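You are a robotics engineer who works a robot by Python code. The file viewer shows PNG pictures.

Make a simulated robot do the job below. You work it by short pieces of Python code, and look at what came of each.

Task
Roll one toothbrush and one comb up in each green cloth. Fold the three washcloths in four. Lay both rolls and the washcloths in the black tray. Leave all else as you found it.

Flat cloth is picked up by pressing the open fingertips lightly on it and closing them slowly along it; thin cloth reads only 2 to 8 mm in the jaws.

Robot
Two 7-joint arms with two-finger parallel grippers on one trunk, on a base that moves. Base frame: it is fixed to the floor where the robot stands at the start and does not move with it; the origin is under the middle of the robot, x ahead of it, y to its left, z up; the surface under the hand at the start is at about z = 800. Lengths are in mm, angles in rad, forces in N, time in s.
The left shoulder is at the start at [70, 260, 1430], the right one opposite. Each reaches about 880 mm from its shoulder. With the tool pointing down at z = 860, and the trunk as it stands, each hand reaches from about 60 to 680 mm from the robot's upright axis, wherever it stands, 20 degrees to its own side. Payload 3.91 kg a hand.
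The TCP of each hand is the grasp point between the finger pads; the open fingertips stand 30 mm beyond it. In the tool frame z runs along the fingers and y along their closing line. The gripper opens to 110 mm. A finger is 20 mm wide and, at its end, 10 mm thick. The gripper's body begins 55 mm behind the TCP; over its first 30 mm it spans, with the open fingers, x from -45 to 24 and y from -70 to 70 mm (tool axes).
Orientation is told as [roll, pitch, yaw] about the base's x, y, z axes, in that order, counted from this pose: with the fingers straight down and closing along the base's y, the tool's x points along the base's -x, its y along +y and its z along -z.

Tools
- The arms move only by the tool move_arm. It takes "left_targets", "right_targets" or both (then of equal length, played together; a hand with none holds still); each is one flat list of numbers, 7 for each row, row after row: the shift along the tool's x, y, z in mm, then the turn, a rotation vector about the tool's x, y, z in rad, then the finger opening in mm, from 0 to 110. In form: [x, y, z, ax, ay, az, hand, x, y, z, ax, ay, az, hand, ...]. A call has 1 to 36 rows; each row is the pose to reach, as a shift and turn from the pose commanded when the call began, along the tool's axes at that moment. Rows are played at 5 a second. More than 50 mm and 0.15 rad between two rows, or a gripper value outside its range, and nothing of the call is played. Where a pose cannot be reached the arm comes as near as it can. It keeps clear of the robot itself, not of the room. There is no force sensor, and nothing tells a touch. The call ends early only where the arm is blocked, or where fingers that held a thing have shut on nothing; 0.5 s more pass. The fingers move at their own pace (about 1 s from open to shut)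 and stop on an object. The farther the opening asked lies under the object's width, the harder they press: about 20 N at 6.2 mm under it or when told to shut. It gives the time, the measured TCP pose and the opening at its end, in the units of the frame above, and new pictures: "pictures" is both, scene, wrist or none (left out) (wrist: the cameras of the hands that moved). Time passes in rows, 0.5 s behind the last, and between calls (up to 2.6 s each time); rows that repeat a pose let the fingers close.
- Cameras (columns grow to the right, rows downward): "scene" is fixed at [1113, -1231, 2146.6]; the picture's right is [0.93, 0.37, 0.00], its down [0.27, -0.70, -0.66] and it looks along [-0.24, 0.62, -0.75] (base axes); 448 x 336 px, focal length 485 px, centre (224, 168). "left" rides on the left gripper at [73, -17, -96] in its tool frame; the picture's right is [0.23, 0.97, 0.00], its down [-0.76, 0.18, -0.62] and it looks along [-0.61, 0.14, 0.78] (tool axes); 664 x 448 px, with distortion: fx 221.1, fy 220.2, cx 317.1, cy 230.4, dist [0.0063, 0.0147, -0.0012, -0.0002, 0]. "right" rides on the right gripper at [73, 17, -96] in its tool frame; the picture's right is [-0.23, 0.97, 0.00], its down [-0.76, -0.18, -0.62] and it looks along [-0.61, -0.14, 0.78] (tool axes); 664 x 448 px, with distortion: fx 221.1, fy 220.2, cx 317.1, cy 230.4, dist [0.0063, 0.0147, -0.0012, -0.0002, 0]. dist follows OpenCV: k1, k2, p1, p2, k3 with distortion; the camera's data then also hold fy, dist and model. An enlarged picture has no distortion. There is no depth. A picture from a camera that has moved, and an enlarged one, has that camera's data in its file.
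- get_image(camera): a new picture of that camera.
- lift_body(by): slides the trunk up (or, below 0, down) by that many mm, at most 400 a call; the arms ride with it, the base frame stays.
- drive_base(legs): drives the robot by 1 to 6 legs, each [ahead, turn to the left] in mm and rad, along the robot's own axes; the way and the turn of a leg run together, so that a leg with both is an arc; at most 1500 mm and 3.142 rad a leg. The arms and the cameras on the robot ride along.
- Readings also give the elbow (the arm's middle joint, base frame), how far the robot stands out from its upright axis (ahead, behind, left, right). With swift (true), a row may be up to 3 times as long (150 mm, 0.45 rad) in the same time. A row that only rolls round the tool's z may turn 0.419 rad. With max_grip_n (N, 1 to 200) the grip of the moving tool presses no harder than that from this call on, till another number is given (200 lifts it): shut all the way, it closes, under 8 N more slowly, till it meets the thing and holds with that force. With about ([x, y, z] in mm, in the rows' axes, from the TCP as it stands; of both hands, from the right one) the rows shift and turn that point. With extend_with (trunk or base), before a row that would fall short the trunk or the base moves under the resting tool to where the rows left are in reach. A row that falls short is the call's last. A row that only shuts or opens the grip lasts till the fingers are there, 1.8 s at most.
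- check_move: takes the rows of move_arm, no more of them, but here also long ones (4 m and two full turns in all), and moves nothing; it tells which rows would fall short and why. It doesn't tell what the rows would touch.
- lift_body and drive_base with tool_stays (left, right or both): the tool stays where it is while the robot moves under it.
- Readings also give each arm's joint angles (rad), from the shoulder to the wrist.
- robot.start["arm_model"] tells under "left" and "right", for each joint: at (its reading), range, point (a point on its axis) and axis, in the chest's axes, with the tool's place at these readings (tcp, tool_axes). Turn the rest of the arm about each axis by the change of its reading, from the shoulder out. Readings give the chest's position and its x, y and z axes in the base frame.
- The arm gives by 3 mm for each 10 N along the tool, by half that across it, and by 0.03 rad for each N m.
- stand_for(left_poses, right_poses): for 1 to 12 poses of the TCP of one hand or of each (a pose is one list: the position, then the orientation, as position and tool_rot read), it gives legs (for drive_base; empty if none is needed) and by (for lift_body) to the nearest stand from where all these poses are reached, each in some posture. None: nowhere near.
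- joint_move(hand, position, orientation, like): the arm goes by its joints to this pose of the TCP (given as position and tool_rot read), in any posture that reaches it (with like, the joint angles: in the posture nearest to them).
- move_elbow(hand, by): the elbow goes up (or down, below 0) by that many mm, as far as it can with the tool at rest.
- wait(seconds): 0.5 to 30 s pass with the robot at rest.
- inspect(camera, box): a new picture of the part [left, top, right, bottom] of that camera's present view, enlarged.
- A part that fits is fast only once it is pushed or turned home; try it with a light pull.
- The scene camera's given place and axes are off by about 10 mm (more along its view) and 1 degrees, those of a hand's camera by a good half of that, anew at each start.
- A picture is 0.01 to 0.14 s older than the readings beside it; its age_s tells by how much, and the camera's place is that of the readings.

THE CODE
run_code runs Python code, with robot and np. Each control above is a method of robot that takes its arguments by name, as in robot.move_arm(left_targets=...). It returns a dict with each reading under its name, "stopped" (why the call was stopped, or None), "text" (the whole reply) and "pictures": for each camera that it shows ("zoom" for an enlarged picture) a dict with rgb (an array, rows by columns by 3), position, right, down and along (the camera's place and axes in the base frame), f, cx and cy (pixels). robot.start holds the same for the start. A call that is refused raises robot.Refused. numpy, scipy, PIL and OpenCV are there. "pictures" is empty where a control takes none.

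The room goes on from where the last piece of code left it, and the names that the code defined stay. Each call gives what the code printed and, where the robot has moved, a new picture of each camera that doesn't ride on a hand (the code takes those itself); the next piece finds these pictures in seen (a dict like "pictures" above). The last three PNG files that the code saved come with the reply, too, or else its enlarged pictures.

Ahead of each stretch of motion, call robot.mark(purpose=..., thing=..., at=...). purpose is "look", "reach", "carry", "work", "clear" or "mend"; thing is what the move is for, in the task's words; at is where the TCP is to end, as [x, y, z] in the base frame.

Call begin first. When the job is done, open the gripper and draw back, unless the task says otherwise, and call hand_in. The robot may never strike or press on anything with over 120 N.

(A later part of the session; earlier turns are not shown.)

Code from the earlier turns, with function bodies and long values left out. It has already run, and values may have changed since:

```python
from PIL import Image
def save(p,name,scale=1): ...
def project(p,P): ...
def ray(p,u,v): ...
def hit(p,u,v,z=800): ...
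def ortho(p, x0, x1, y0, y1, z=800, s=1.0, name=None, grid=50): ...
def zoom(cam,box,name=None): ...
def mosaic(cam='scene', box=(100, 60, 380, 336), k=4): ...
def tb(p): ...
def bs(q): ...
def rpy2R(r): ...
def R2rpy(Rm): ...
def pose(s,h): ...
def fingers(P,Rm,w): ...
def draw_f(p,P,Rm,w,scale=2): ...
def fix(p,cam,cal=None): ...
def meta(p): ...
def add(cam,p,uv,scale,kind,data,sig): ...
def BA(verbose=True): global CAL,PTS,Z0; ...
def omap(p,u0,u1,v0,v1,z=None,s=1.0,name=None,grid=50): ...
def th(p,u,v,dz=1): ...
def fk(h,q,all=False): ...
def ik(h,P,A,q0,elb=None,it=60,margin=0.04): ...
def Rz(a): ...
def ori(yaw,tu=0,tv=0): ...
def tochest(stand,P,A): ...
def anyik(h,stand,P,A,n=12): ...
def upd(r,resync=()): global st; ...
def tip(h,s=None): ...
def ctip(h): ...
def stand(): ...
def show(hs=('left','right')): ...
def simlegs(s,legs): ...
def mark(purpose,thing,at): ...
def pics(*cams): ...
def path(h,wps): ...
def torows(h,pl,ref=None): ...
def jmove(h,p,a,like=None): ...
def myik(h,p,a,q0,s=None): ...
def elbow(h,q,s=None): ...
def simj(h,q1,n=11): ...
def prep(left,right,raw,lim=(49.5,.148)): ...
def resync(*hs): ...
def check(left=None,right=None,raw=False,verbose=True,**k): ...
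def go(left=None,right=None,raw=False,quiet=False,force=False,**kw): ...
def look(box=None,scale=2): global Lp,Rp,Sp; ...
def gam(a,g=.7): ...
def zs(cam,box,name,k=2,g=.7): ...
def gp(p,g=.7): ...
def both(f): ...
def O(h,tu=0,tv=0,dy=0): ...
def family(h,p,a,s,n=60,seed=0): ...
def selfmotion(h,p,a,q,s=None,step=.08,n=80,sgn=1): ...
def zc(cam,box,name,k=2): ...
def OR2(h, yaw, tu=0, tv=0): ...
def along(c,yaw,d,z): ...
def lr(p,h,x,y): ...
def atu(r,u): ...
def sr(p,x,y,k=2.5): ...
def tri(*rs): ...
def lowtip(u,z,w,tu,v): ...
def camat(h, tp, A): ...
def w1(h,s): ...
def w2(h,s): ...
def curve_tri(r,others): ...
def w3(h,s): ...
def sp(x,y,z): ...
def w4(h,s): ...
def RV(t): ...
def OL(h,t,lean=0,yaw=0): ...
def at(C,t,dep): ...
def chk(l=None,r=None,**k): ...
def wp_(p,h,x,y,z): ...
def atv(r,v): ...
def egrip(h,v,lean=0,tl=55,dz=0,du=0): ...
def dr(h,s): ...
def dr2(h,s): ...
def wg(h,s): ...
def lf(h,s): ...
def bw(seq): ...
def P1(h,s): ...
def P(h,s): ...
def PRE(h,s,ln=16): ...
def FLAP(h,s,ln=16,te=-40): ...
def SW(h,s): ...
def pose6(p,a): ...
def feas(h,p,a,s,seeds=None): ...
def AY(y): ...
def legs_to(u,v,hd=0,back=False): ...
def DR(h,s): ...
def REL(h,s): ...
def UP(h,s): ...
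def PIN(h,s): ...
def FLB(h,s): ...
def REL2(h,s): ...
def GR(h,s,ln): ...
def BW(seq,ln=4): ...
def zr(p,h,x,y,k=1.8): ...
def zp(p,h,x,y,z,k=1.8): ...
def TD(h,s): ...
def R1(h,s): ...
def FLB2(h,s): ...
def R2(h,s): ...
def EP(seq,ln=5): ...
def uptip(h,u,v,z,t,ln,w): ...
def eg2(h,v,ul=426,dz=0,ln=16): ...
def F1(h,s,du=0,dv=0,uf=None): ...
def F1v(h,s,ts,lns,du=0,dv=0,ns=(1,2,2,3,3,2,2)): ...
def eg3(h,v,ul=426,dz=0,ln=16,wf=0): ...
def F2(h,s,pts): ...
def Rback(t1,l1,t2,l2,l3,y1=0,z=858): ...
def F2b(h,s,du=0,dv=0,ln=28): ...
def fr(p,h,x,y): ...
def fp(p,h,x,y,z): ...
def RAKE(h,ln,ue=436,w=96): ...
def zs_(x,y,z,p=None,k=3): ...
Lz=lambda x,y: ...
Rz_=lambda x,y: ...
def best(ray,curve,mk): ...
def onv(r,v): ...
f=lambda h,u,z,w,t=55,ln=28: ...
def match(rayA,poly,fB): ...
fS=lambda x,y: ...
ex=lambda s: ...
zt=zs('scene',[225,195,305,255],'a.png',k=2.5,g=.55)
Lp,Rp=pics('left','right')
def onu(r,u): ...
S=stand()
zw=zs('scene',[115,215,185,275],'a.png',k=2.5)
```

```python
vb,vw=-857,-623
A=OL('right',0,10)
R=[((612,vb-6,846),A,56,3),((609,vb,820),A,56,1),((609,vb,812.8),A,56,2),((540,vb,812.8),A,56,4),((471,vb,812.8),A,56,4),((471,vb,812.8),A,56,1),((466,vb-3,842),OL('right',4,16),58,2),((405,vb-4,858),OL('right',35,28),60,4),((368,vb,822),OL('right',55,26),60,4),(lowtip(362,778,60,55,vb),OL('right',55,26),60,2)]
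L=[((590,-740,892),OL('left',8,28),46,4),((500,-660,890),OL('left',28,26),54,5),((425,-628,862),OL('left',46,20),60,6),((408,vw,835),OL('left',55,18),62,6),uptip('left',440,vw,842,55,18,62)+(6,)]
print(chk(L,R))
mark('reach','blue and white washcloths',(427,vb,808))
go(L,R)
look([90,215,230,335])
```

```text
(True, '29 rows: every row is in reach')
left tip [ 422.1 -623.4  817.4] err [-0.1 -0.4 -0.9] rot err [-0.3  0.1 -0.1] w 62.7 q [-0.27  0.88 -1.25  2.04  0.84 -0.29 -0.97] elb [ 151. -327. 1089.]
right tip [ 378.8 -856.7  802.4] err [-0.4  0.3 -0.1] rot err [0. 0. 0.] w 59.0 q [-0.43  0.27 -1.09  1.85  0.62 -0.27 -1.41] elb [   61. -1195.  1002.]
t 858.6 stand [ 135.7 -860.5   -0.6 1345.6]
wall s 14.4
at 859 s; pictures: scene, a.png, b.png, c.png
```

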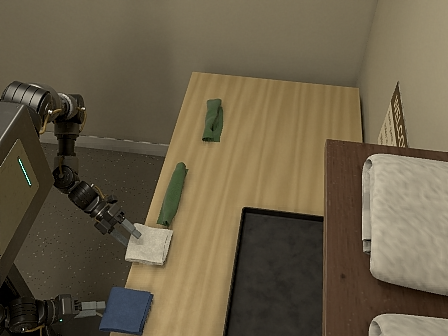

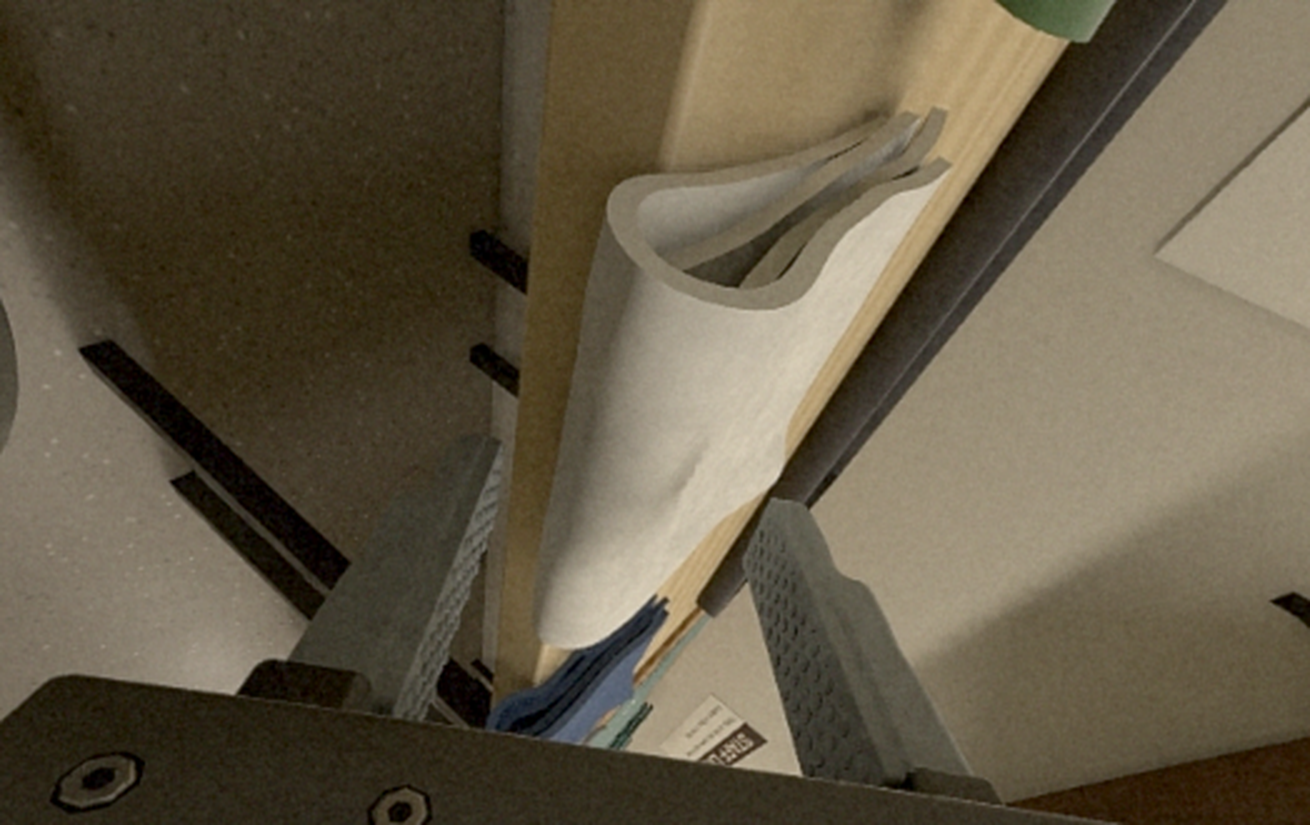

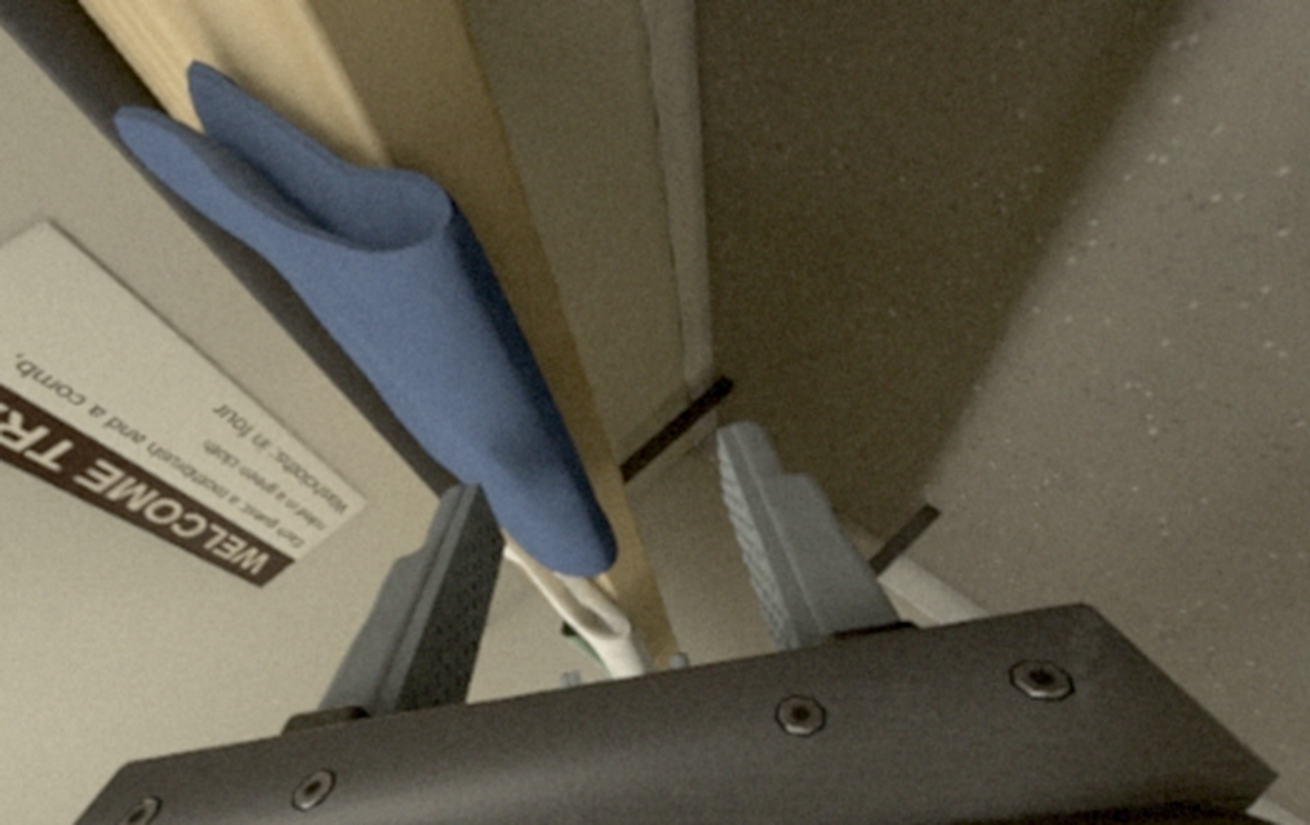

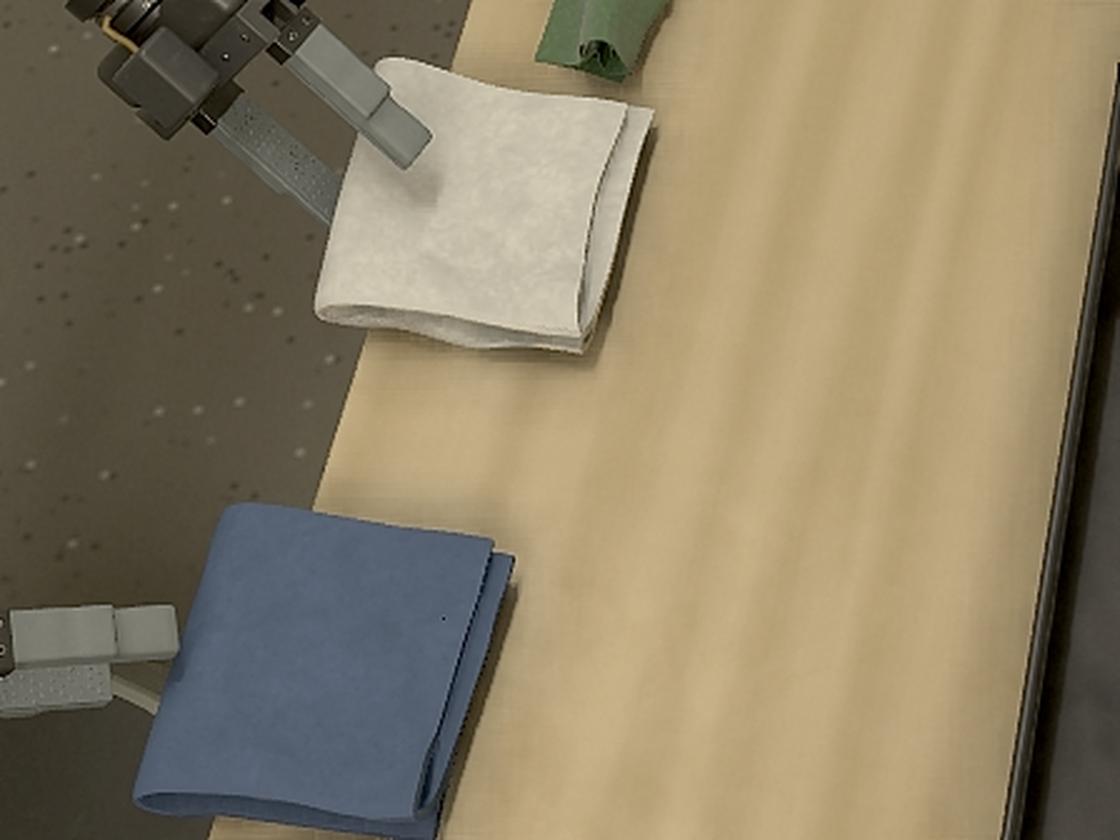

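```python
AL,AR=OL('left',55,18),OL('right',55,26)
L=[uptip('left',449,vw,822,55,18,66)+(2,),uptip('left',449,vw,813.5,55,18,66)+(1,),uptip('left',433,vw,813.5,55,18,58)+(3,),((421,vw,801),AL,32,2),((427,vw,808),AL,16,1),((427,vw,808.5),AL,0,2),((427,vw,808.5),AL,0,2),((432,vw,845),AL,0,3),((450,vw,905),AL,0,3)]
R=[(lowtip(398,776,60,55,vb),AR,60,2),(lowtip(414,777,60,55,vb),AR,60,1),(lowtip(423,784,50,55,vb),AR,50,3),(lowtip(424,794,32,55,vb),AR,32,2),((427,vb,808),AR,16,1),((427,vb,808.5),AR,0,2),((427,vb,808.5),AR,0,2),((432,vb,845),AR,0,3),((450,vb,905),AR,0,3)]
print(chk(L,R))
go(L,R,max_grip_n=10)
look([90,195,230,335])
```

```text
(True, '19 rows: every row is in reach')
left tip [ 449.5 -622.9  904.4] err [-0.5  0.1 -0.6] rot err [ 0.  -0.  -0.2] w 15.6 q [-0.24  0.98 -1.21  2.34  0.87 -0.49 -1.11] elb [ 165. -304. 1114.]
right tip [ 449.7 -857.1  904.3] err [-0.3 -0.1 -0.7] rot err [-0.1 -0.  -0.1] w 12.2 q [-0.34  0.22 -1.04  2.17  0.67 -0.64 -1.63] elb [   91. -1176.   987.]
t 864.7 stand [ 135.7 -860.3   -0.6 1345.6]
wall s 43.6
at 866 s; pictures: scene, a.png, b.png, c.png
```

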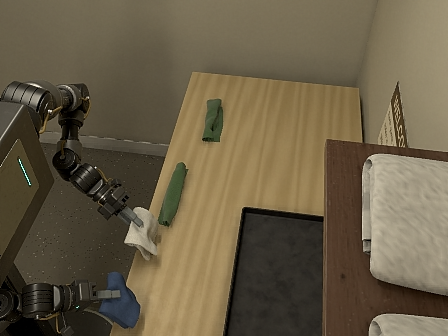

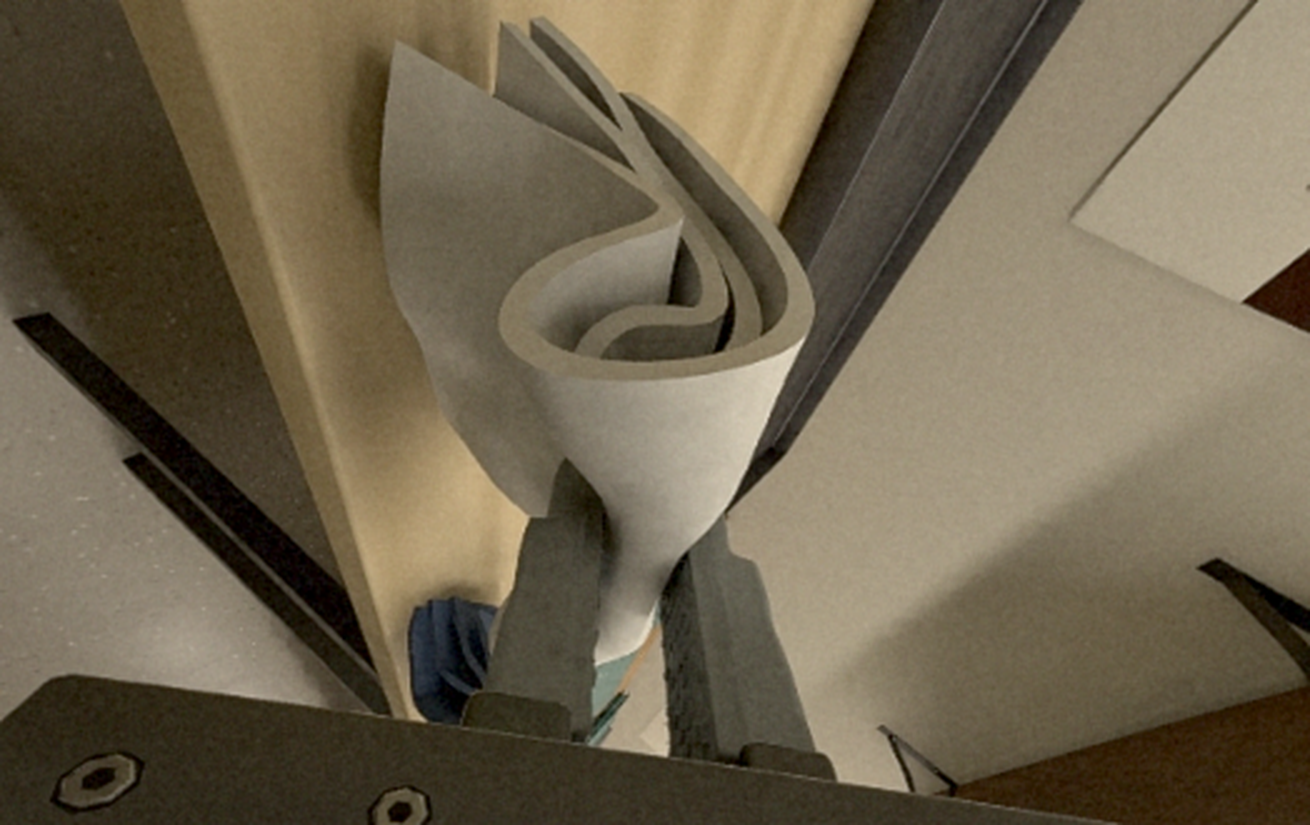

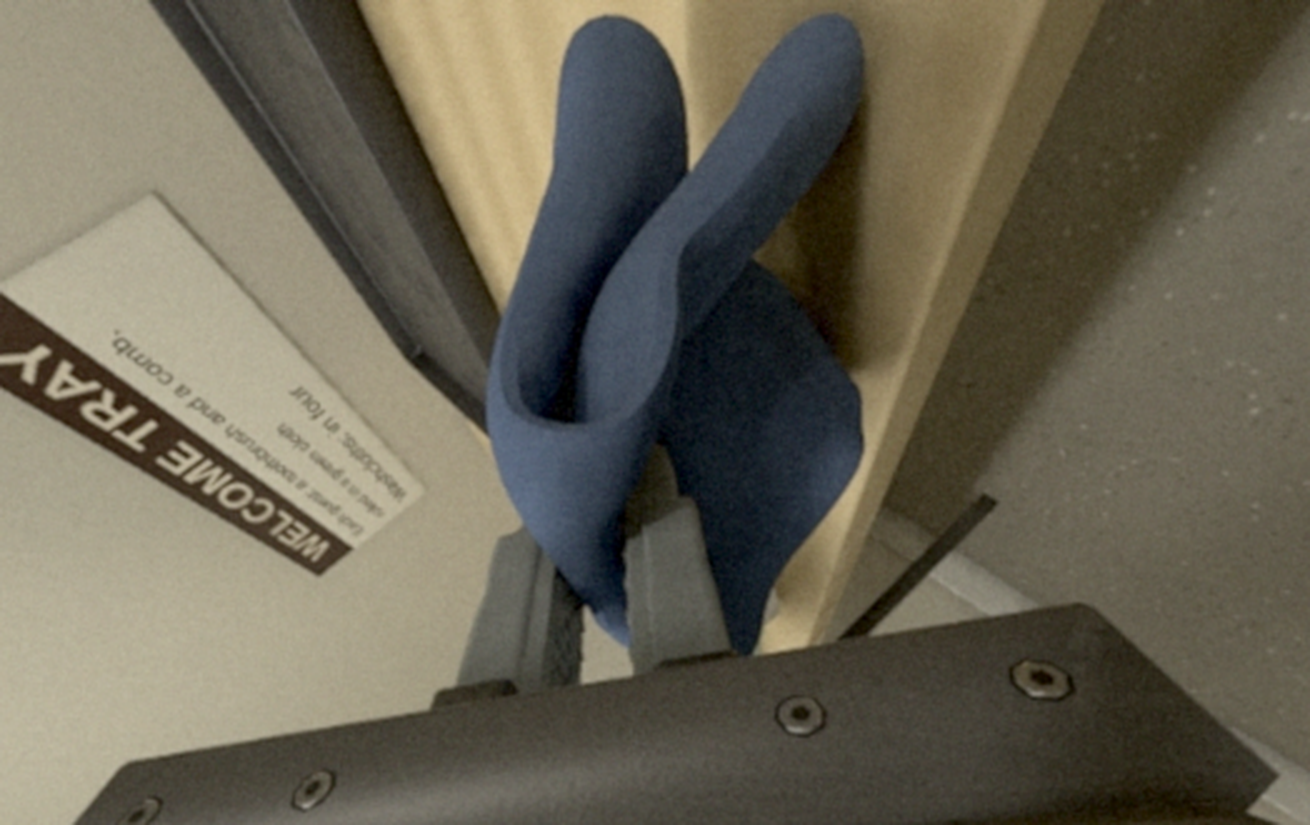

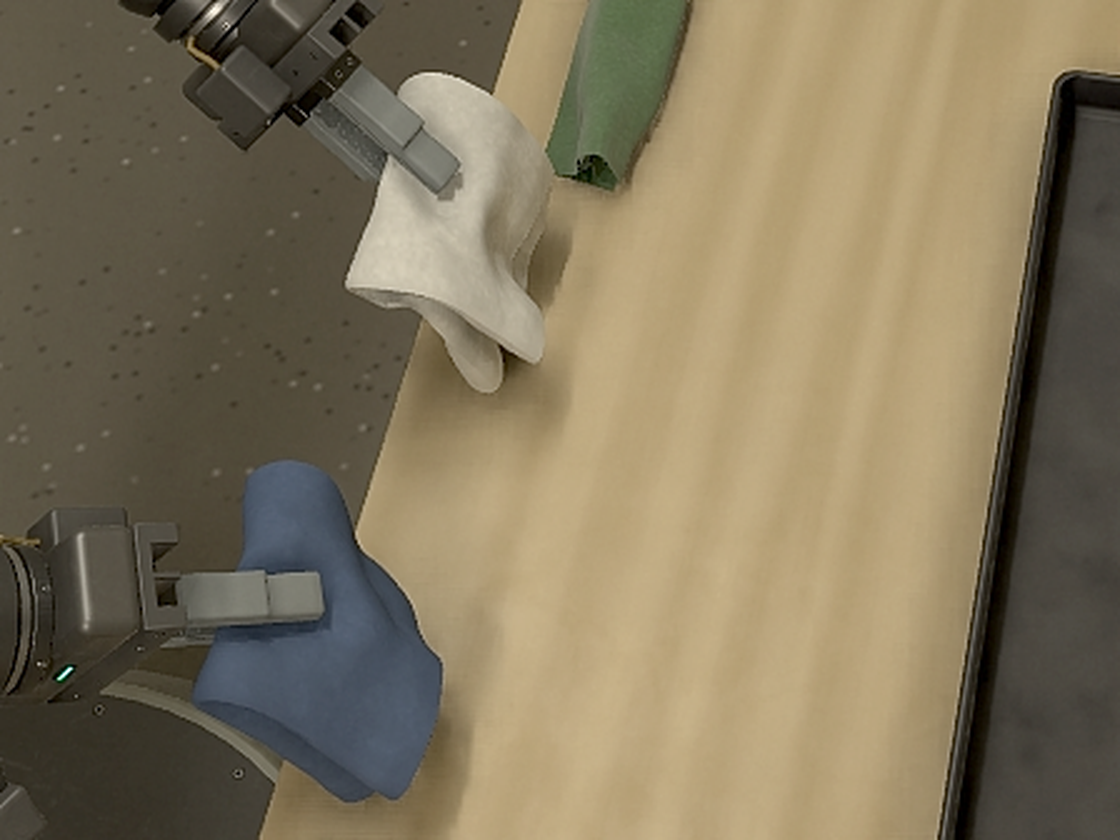

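```python
VT={'left':-845,'right':-997}; LN={'left':18,'right':26}; V0={'left':vw,'right':vb}
def CP(h,seq,w=0): return [((u,V0[h]+k*(VT[h]-V0[h]),z),OL(h,t,LN[h]),w,n) for u,k,z,t,n in seq]
seq=[(520,.12,955,55,3),(660,.5,975,55,5),(820,.9,968,55,5),(915,1,945,55,4),(935,1,922,55,3)]
lay=[(905,1,890,52,3),(868,1,858,44,3),(840,1,833,37,2),(824,1,819,33,2)]
L,R=CP('left',seq),CP('right',seq)
print(chk(L+CP('left',lay),R+CP('right',lay)))
```

```text
(True, '30 rows: every row is in reach')
at 866 s; pictures: scene
```

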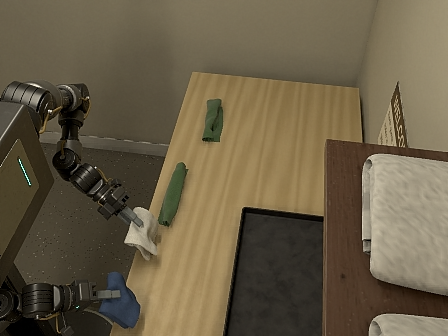

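```python
mark('carry','blue and white washcloths',(824,-997,819))
go(L,R)
look([190,245,310,335])
```

```text
left tip [ 934.7 -845.5  922.9] err [-0.3 -0.5  0.9] rot err [ 0.  -0.  -0.2] w 15.3 q [ 0.92  0.07 -1.1   0.81 -0.15 -0.45 -0.38] elb [ 519. -605. 1128.]
right tip [ 934.5 -997.5  921.6] err [-0.5 -0.5 -0.4] rot err [-0.1  0.1 -0.1] w 12.2 q [ 0.85  0.25 -0.8   0.84 -0.4  -0.2  -0.57] elb [  496. -1197.  1117.]
t 870.7 stand [ 135.9 -860.7   -0.6 1346.2]
wall s 23.9
at 872 s; pictures: scene, a.png, b.png, c.png
```

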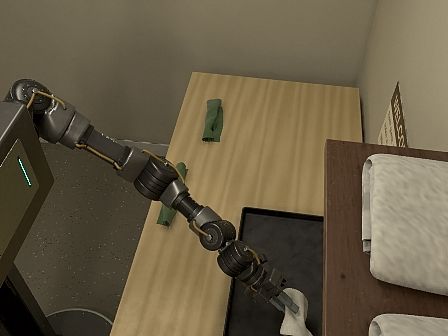

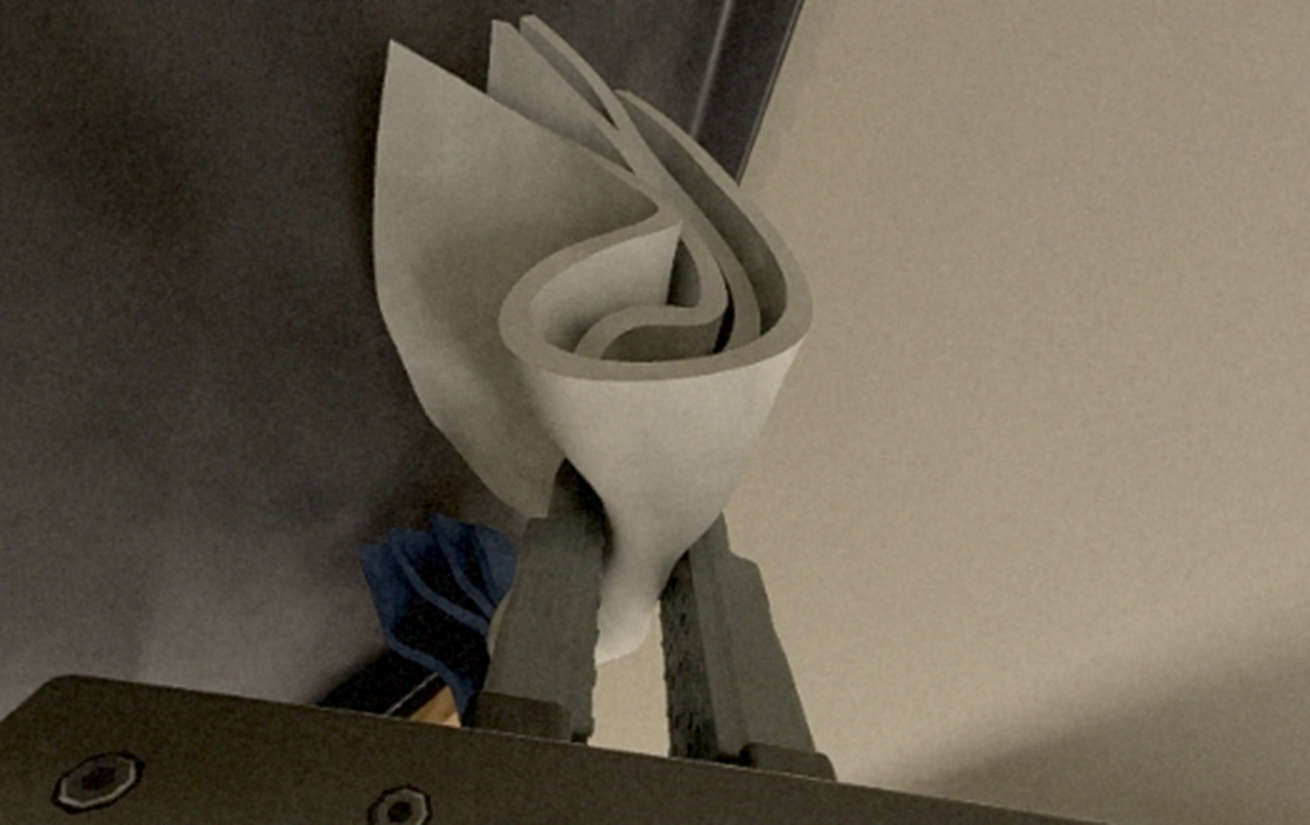

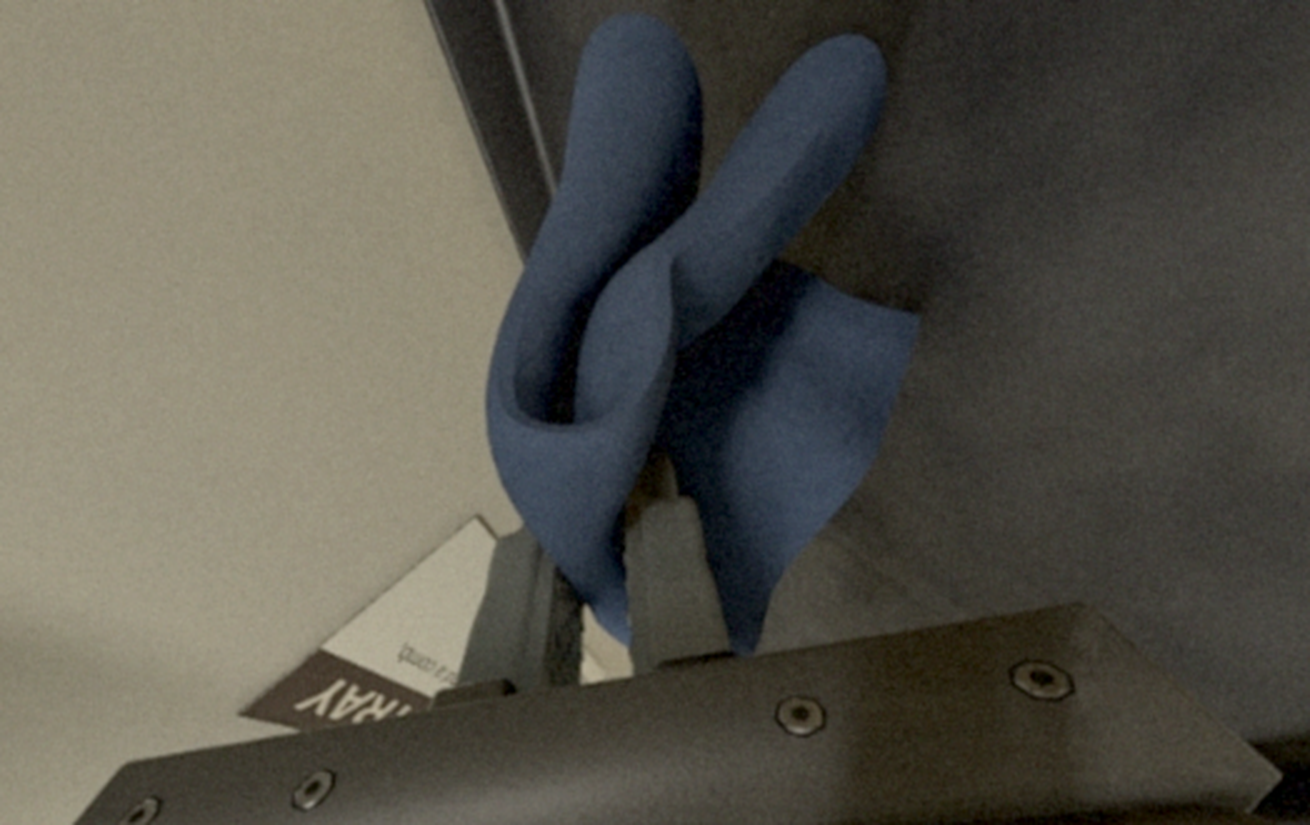

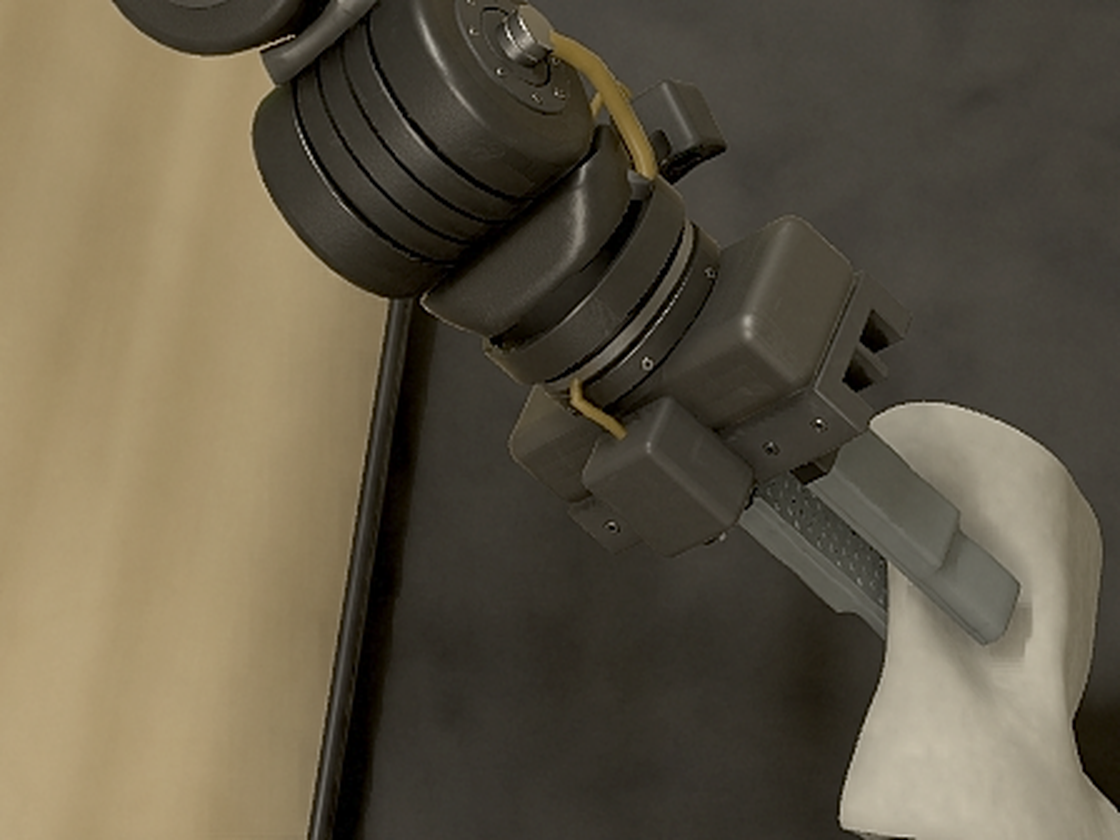

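```python
print('blue L1 corner',tri(lr(Lp,'left',362,548),lr(Rp,'right',920,318)))
print('blue fold-side low',[onv(lr(Rp,'right',860,40),v) for v in (-1050,-1058)],[onv(lr(Rp,'right',640,16),v) for v in (-1050,-1058)])
print('white corners',[onv(lr(Lp,'left',390,42),v) for v in (-785,-792)],[onv(lr(Lp,'left',525,17),v) for v in (-785,-792)],'mid',[onv(lr(Lp,'left',378,290),v) for v in (-845,-860)])
```

```text
blue L1 corner (array([ 921.8, -972.9,  805.9]), [0.4, 0.4])
blue fold-side low [array([  937.6, -1050. ,   836.1]), array([  927.1, -1058. ,   851.4])] [array([  991.1, -1050. ,   845.1]), array([  973.8, -1058. ,   859.2])]
white corners [array([ 935.9, -785. ,  845.6]), array([ 950.3, -792. ,  826.3])] [array([ 976.9, -785. ,  838.7]), array([ 998.3, -792. ,  818.2])] mid [array([ 940.6, -845. ,  822. ]), array([ 953.8, -860. ,  801.7])]
at 872 s; pictures: none, as the robot has not moved
```

```python
lay=[(900,1,908,55,3),(872,1,884,50,3),(850,1,855,43,3)]
L=[((u,VT['left'],z-(8 if u>860 else 3)),OL('left',t,18),0,n) for u,k,z,t,n in lay]; R=CP('right',lay)
go(L,R)
look([190,245,310,335])
```

```text
left tip [ 849.9 -845.5  851.8] err [-0.1 -0.5 -0.2] rot err [-0.1 -0.1 -0.1] w 15.1 q [ 0.78  0.14 -1.05  1.02 -0.29 -0.62 -0.29] elb [ 485. -579. 1087.]
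right tip [ 849.6 -997.3  854.7] err [-0.4 -0.3 -0.3] rot err [-0.2 -0.3 -0.2] w 12.2 q [ 0.7   0.33 -0.78  1.06 -0.52 -0.37 -0.43] elb [  453. -1225.  1080.]
t 874.0 stand [ 135.9 -860.5   -0.6 1346.2]
wall s 13.4
at 874 s; pictures: scene, a.png, b.png, c.png
```

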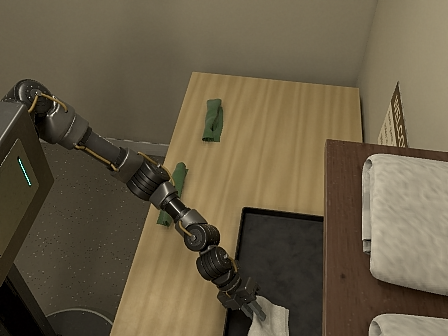

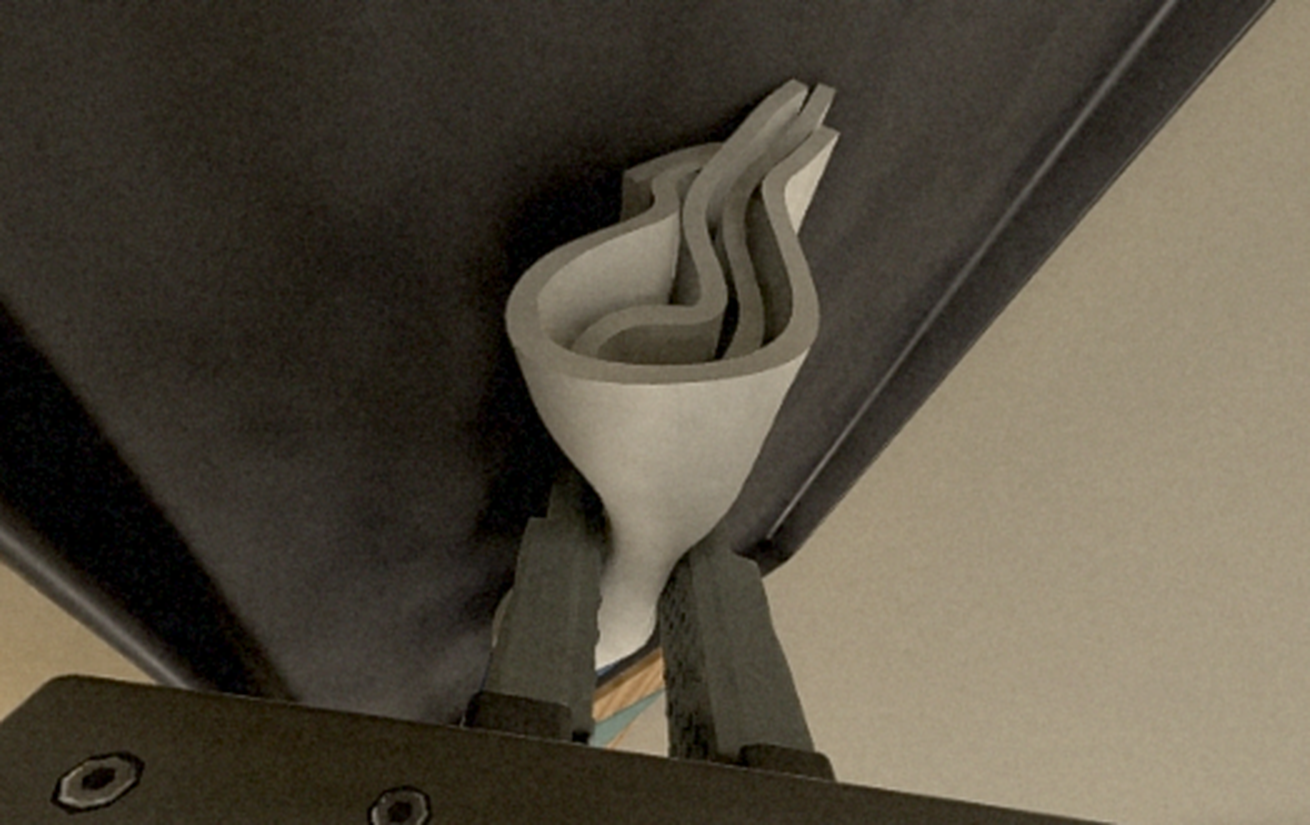

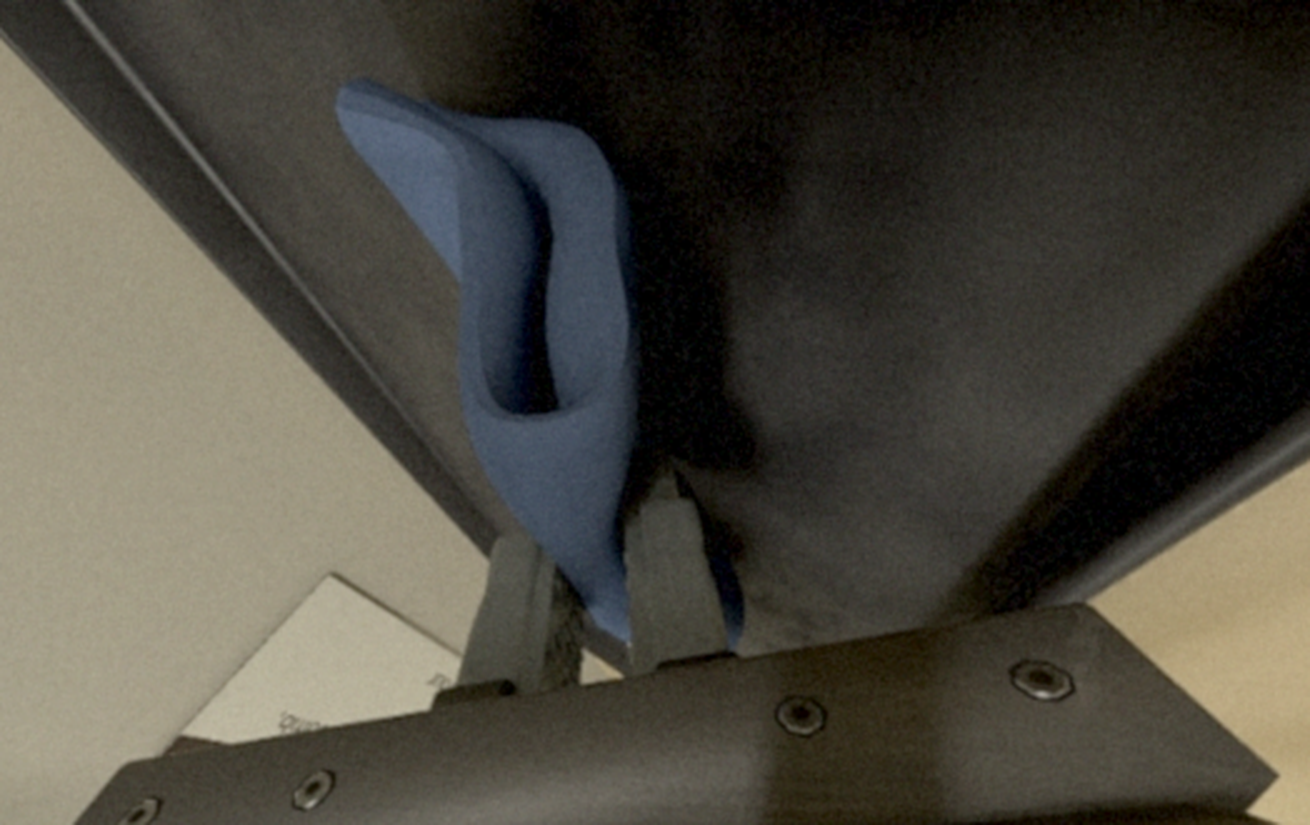

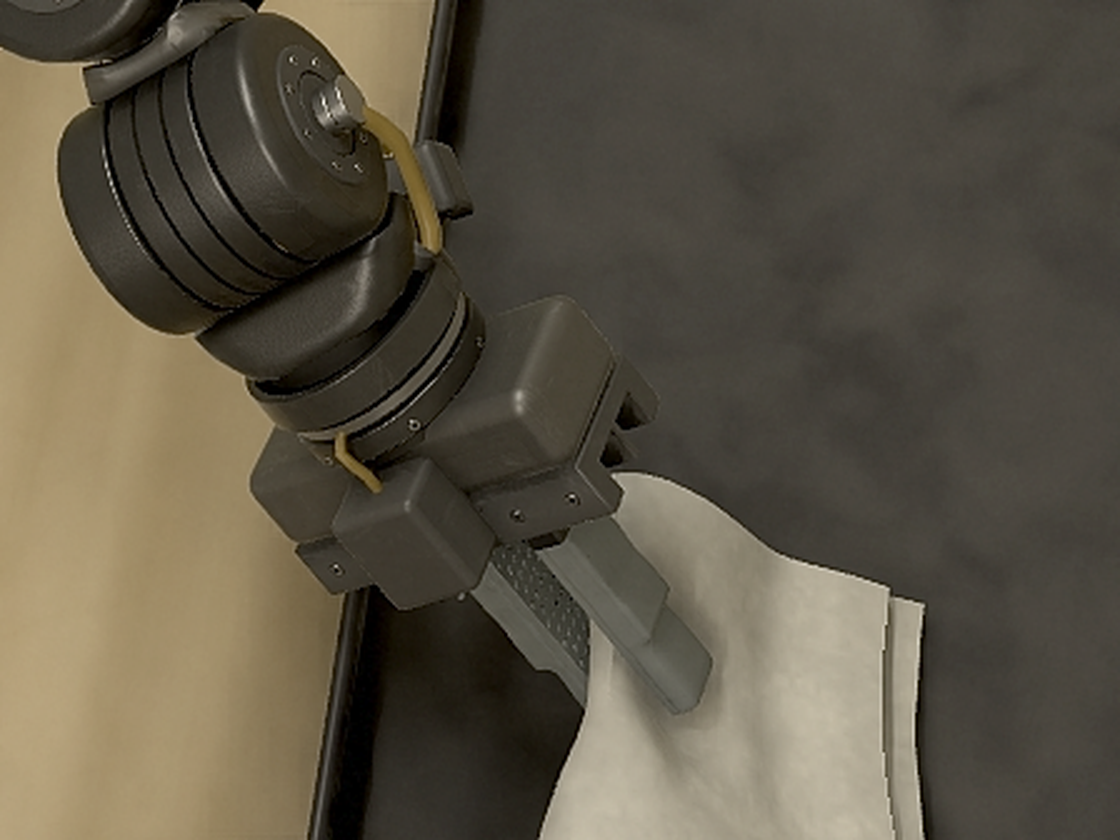

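```python
zl=zs('left',[280,20,420,130],'a.png',k=2,g=.6)
zr_=zs('right',[190,20,400,280],'b.png',k=2,g=.5)
print([wp_(Lp,'left',*p,z) for p,z in (((625,178),806),((715,145),806),((795,82),808))])
```

```text
[array([ 869.9, -795.8,  806. ]), array([ 895.3, -791.3,  806. ]), array([ 913.3, -780. ,  808. ])]
at 874 s; pictures: a.png, b.png
```

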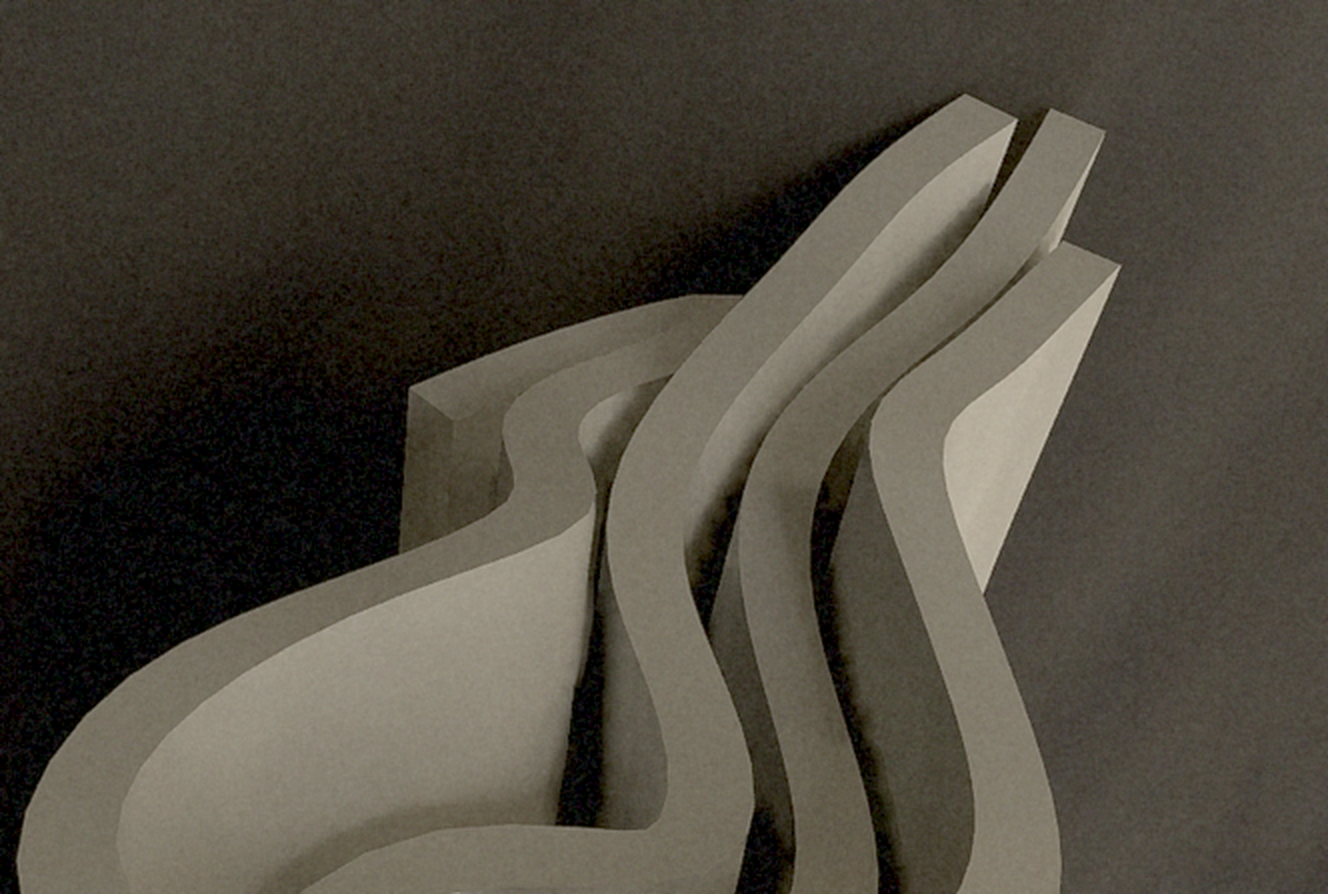

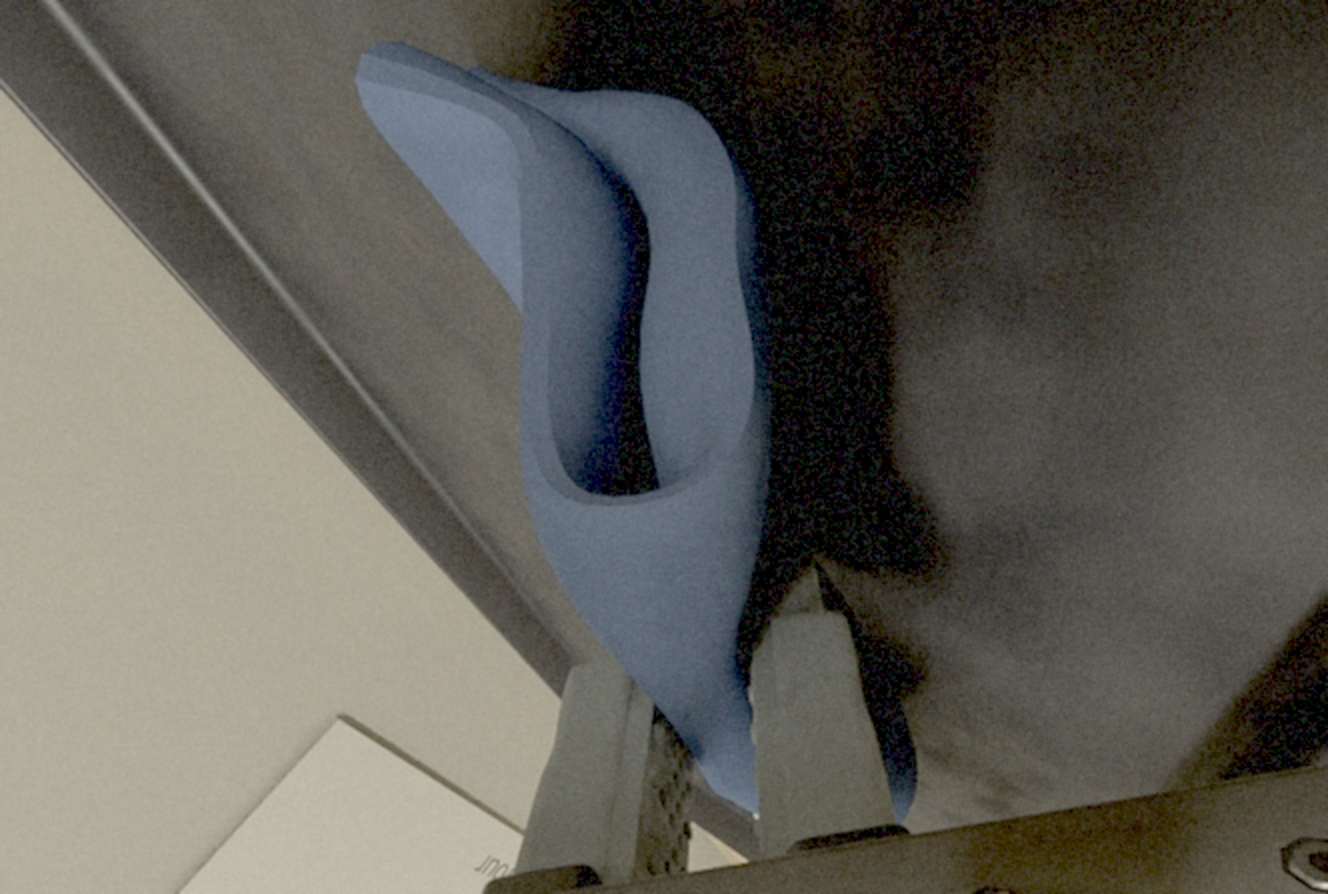

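```python
for (u,z,t) in ((905,935,20),(905,935,10),(920,935,25),(890,935,5)):
    print((u,z,t),chk(*both(lambda h,s:[((885,VT[h],905),OL(h,35,LN[h]),0,3),((u,VT[h],z),OL(h,t,LN[h]),0,4)]))[1][:200].replace('\n',' '))
```

```text
(905, 935, 20) 7 rows: every row is in reach
(905, 935, 10) 7 rows: left hand would fall short: row 7 (row 7: the arm is stretched; short by 7.0 mm and 0.122 rad; the last pose is in reach with the trunk moved by -100.0 mm; with extend_with the robot looks for
(920, 935, 25) 7 rows: every row is in reach
(890, 935, 5) 8 rows: left hand would fall short: row 8 (row 8: the arm is stretched; short by 5.0 mm and 0.122 rad; the last pose is in reach with the trunk moved by -150.0 mm; with extend_with the robot looks for
at 874 s; pictures: scene
```

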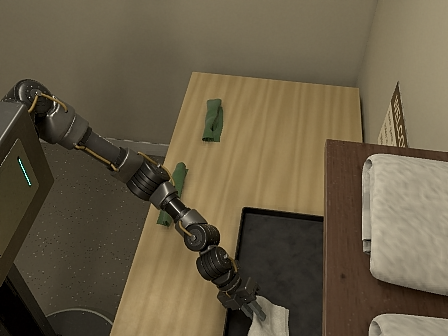

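```python
mark('mend','white washcloth',(905,-845,935))
go([((872,VT['left'],905),OL('left',32,18),0,3),((905,VT['left'],935),OL('left',19,18),0,4)],None)
look([190,245,310,335])
zl=zs('left',[230,0,480,290],'a.png',k=2,g=.6)
```

```text
left tip [ 905.1 -845.4  935.3] err [ 0.1 -0.4  0.3] rot err [-0.1 -0.2  0.2] w 15.1 q [ 1.08 -0.22  0.01  0.35 -0.27 -1.04 -1.18] elb [ 548. -688. 1200.]
t 877.3 stand [ 135.6 -860.5   -0.6 1345. ]
wall s 24.6
at 878 s; pictures: scene, b.png, c.png, a.png
```

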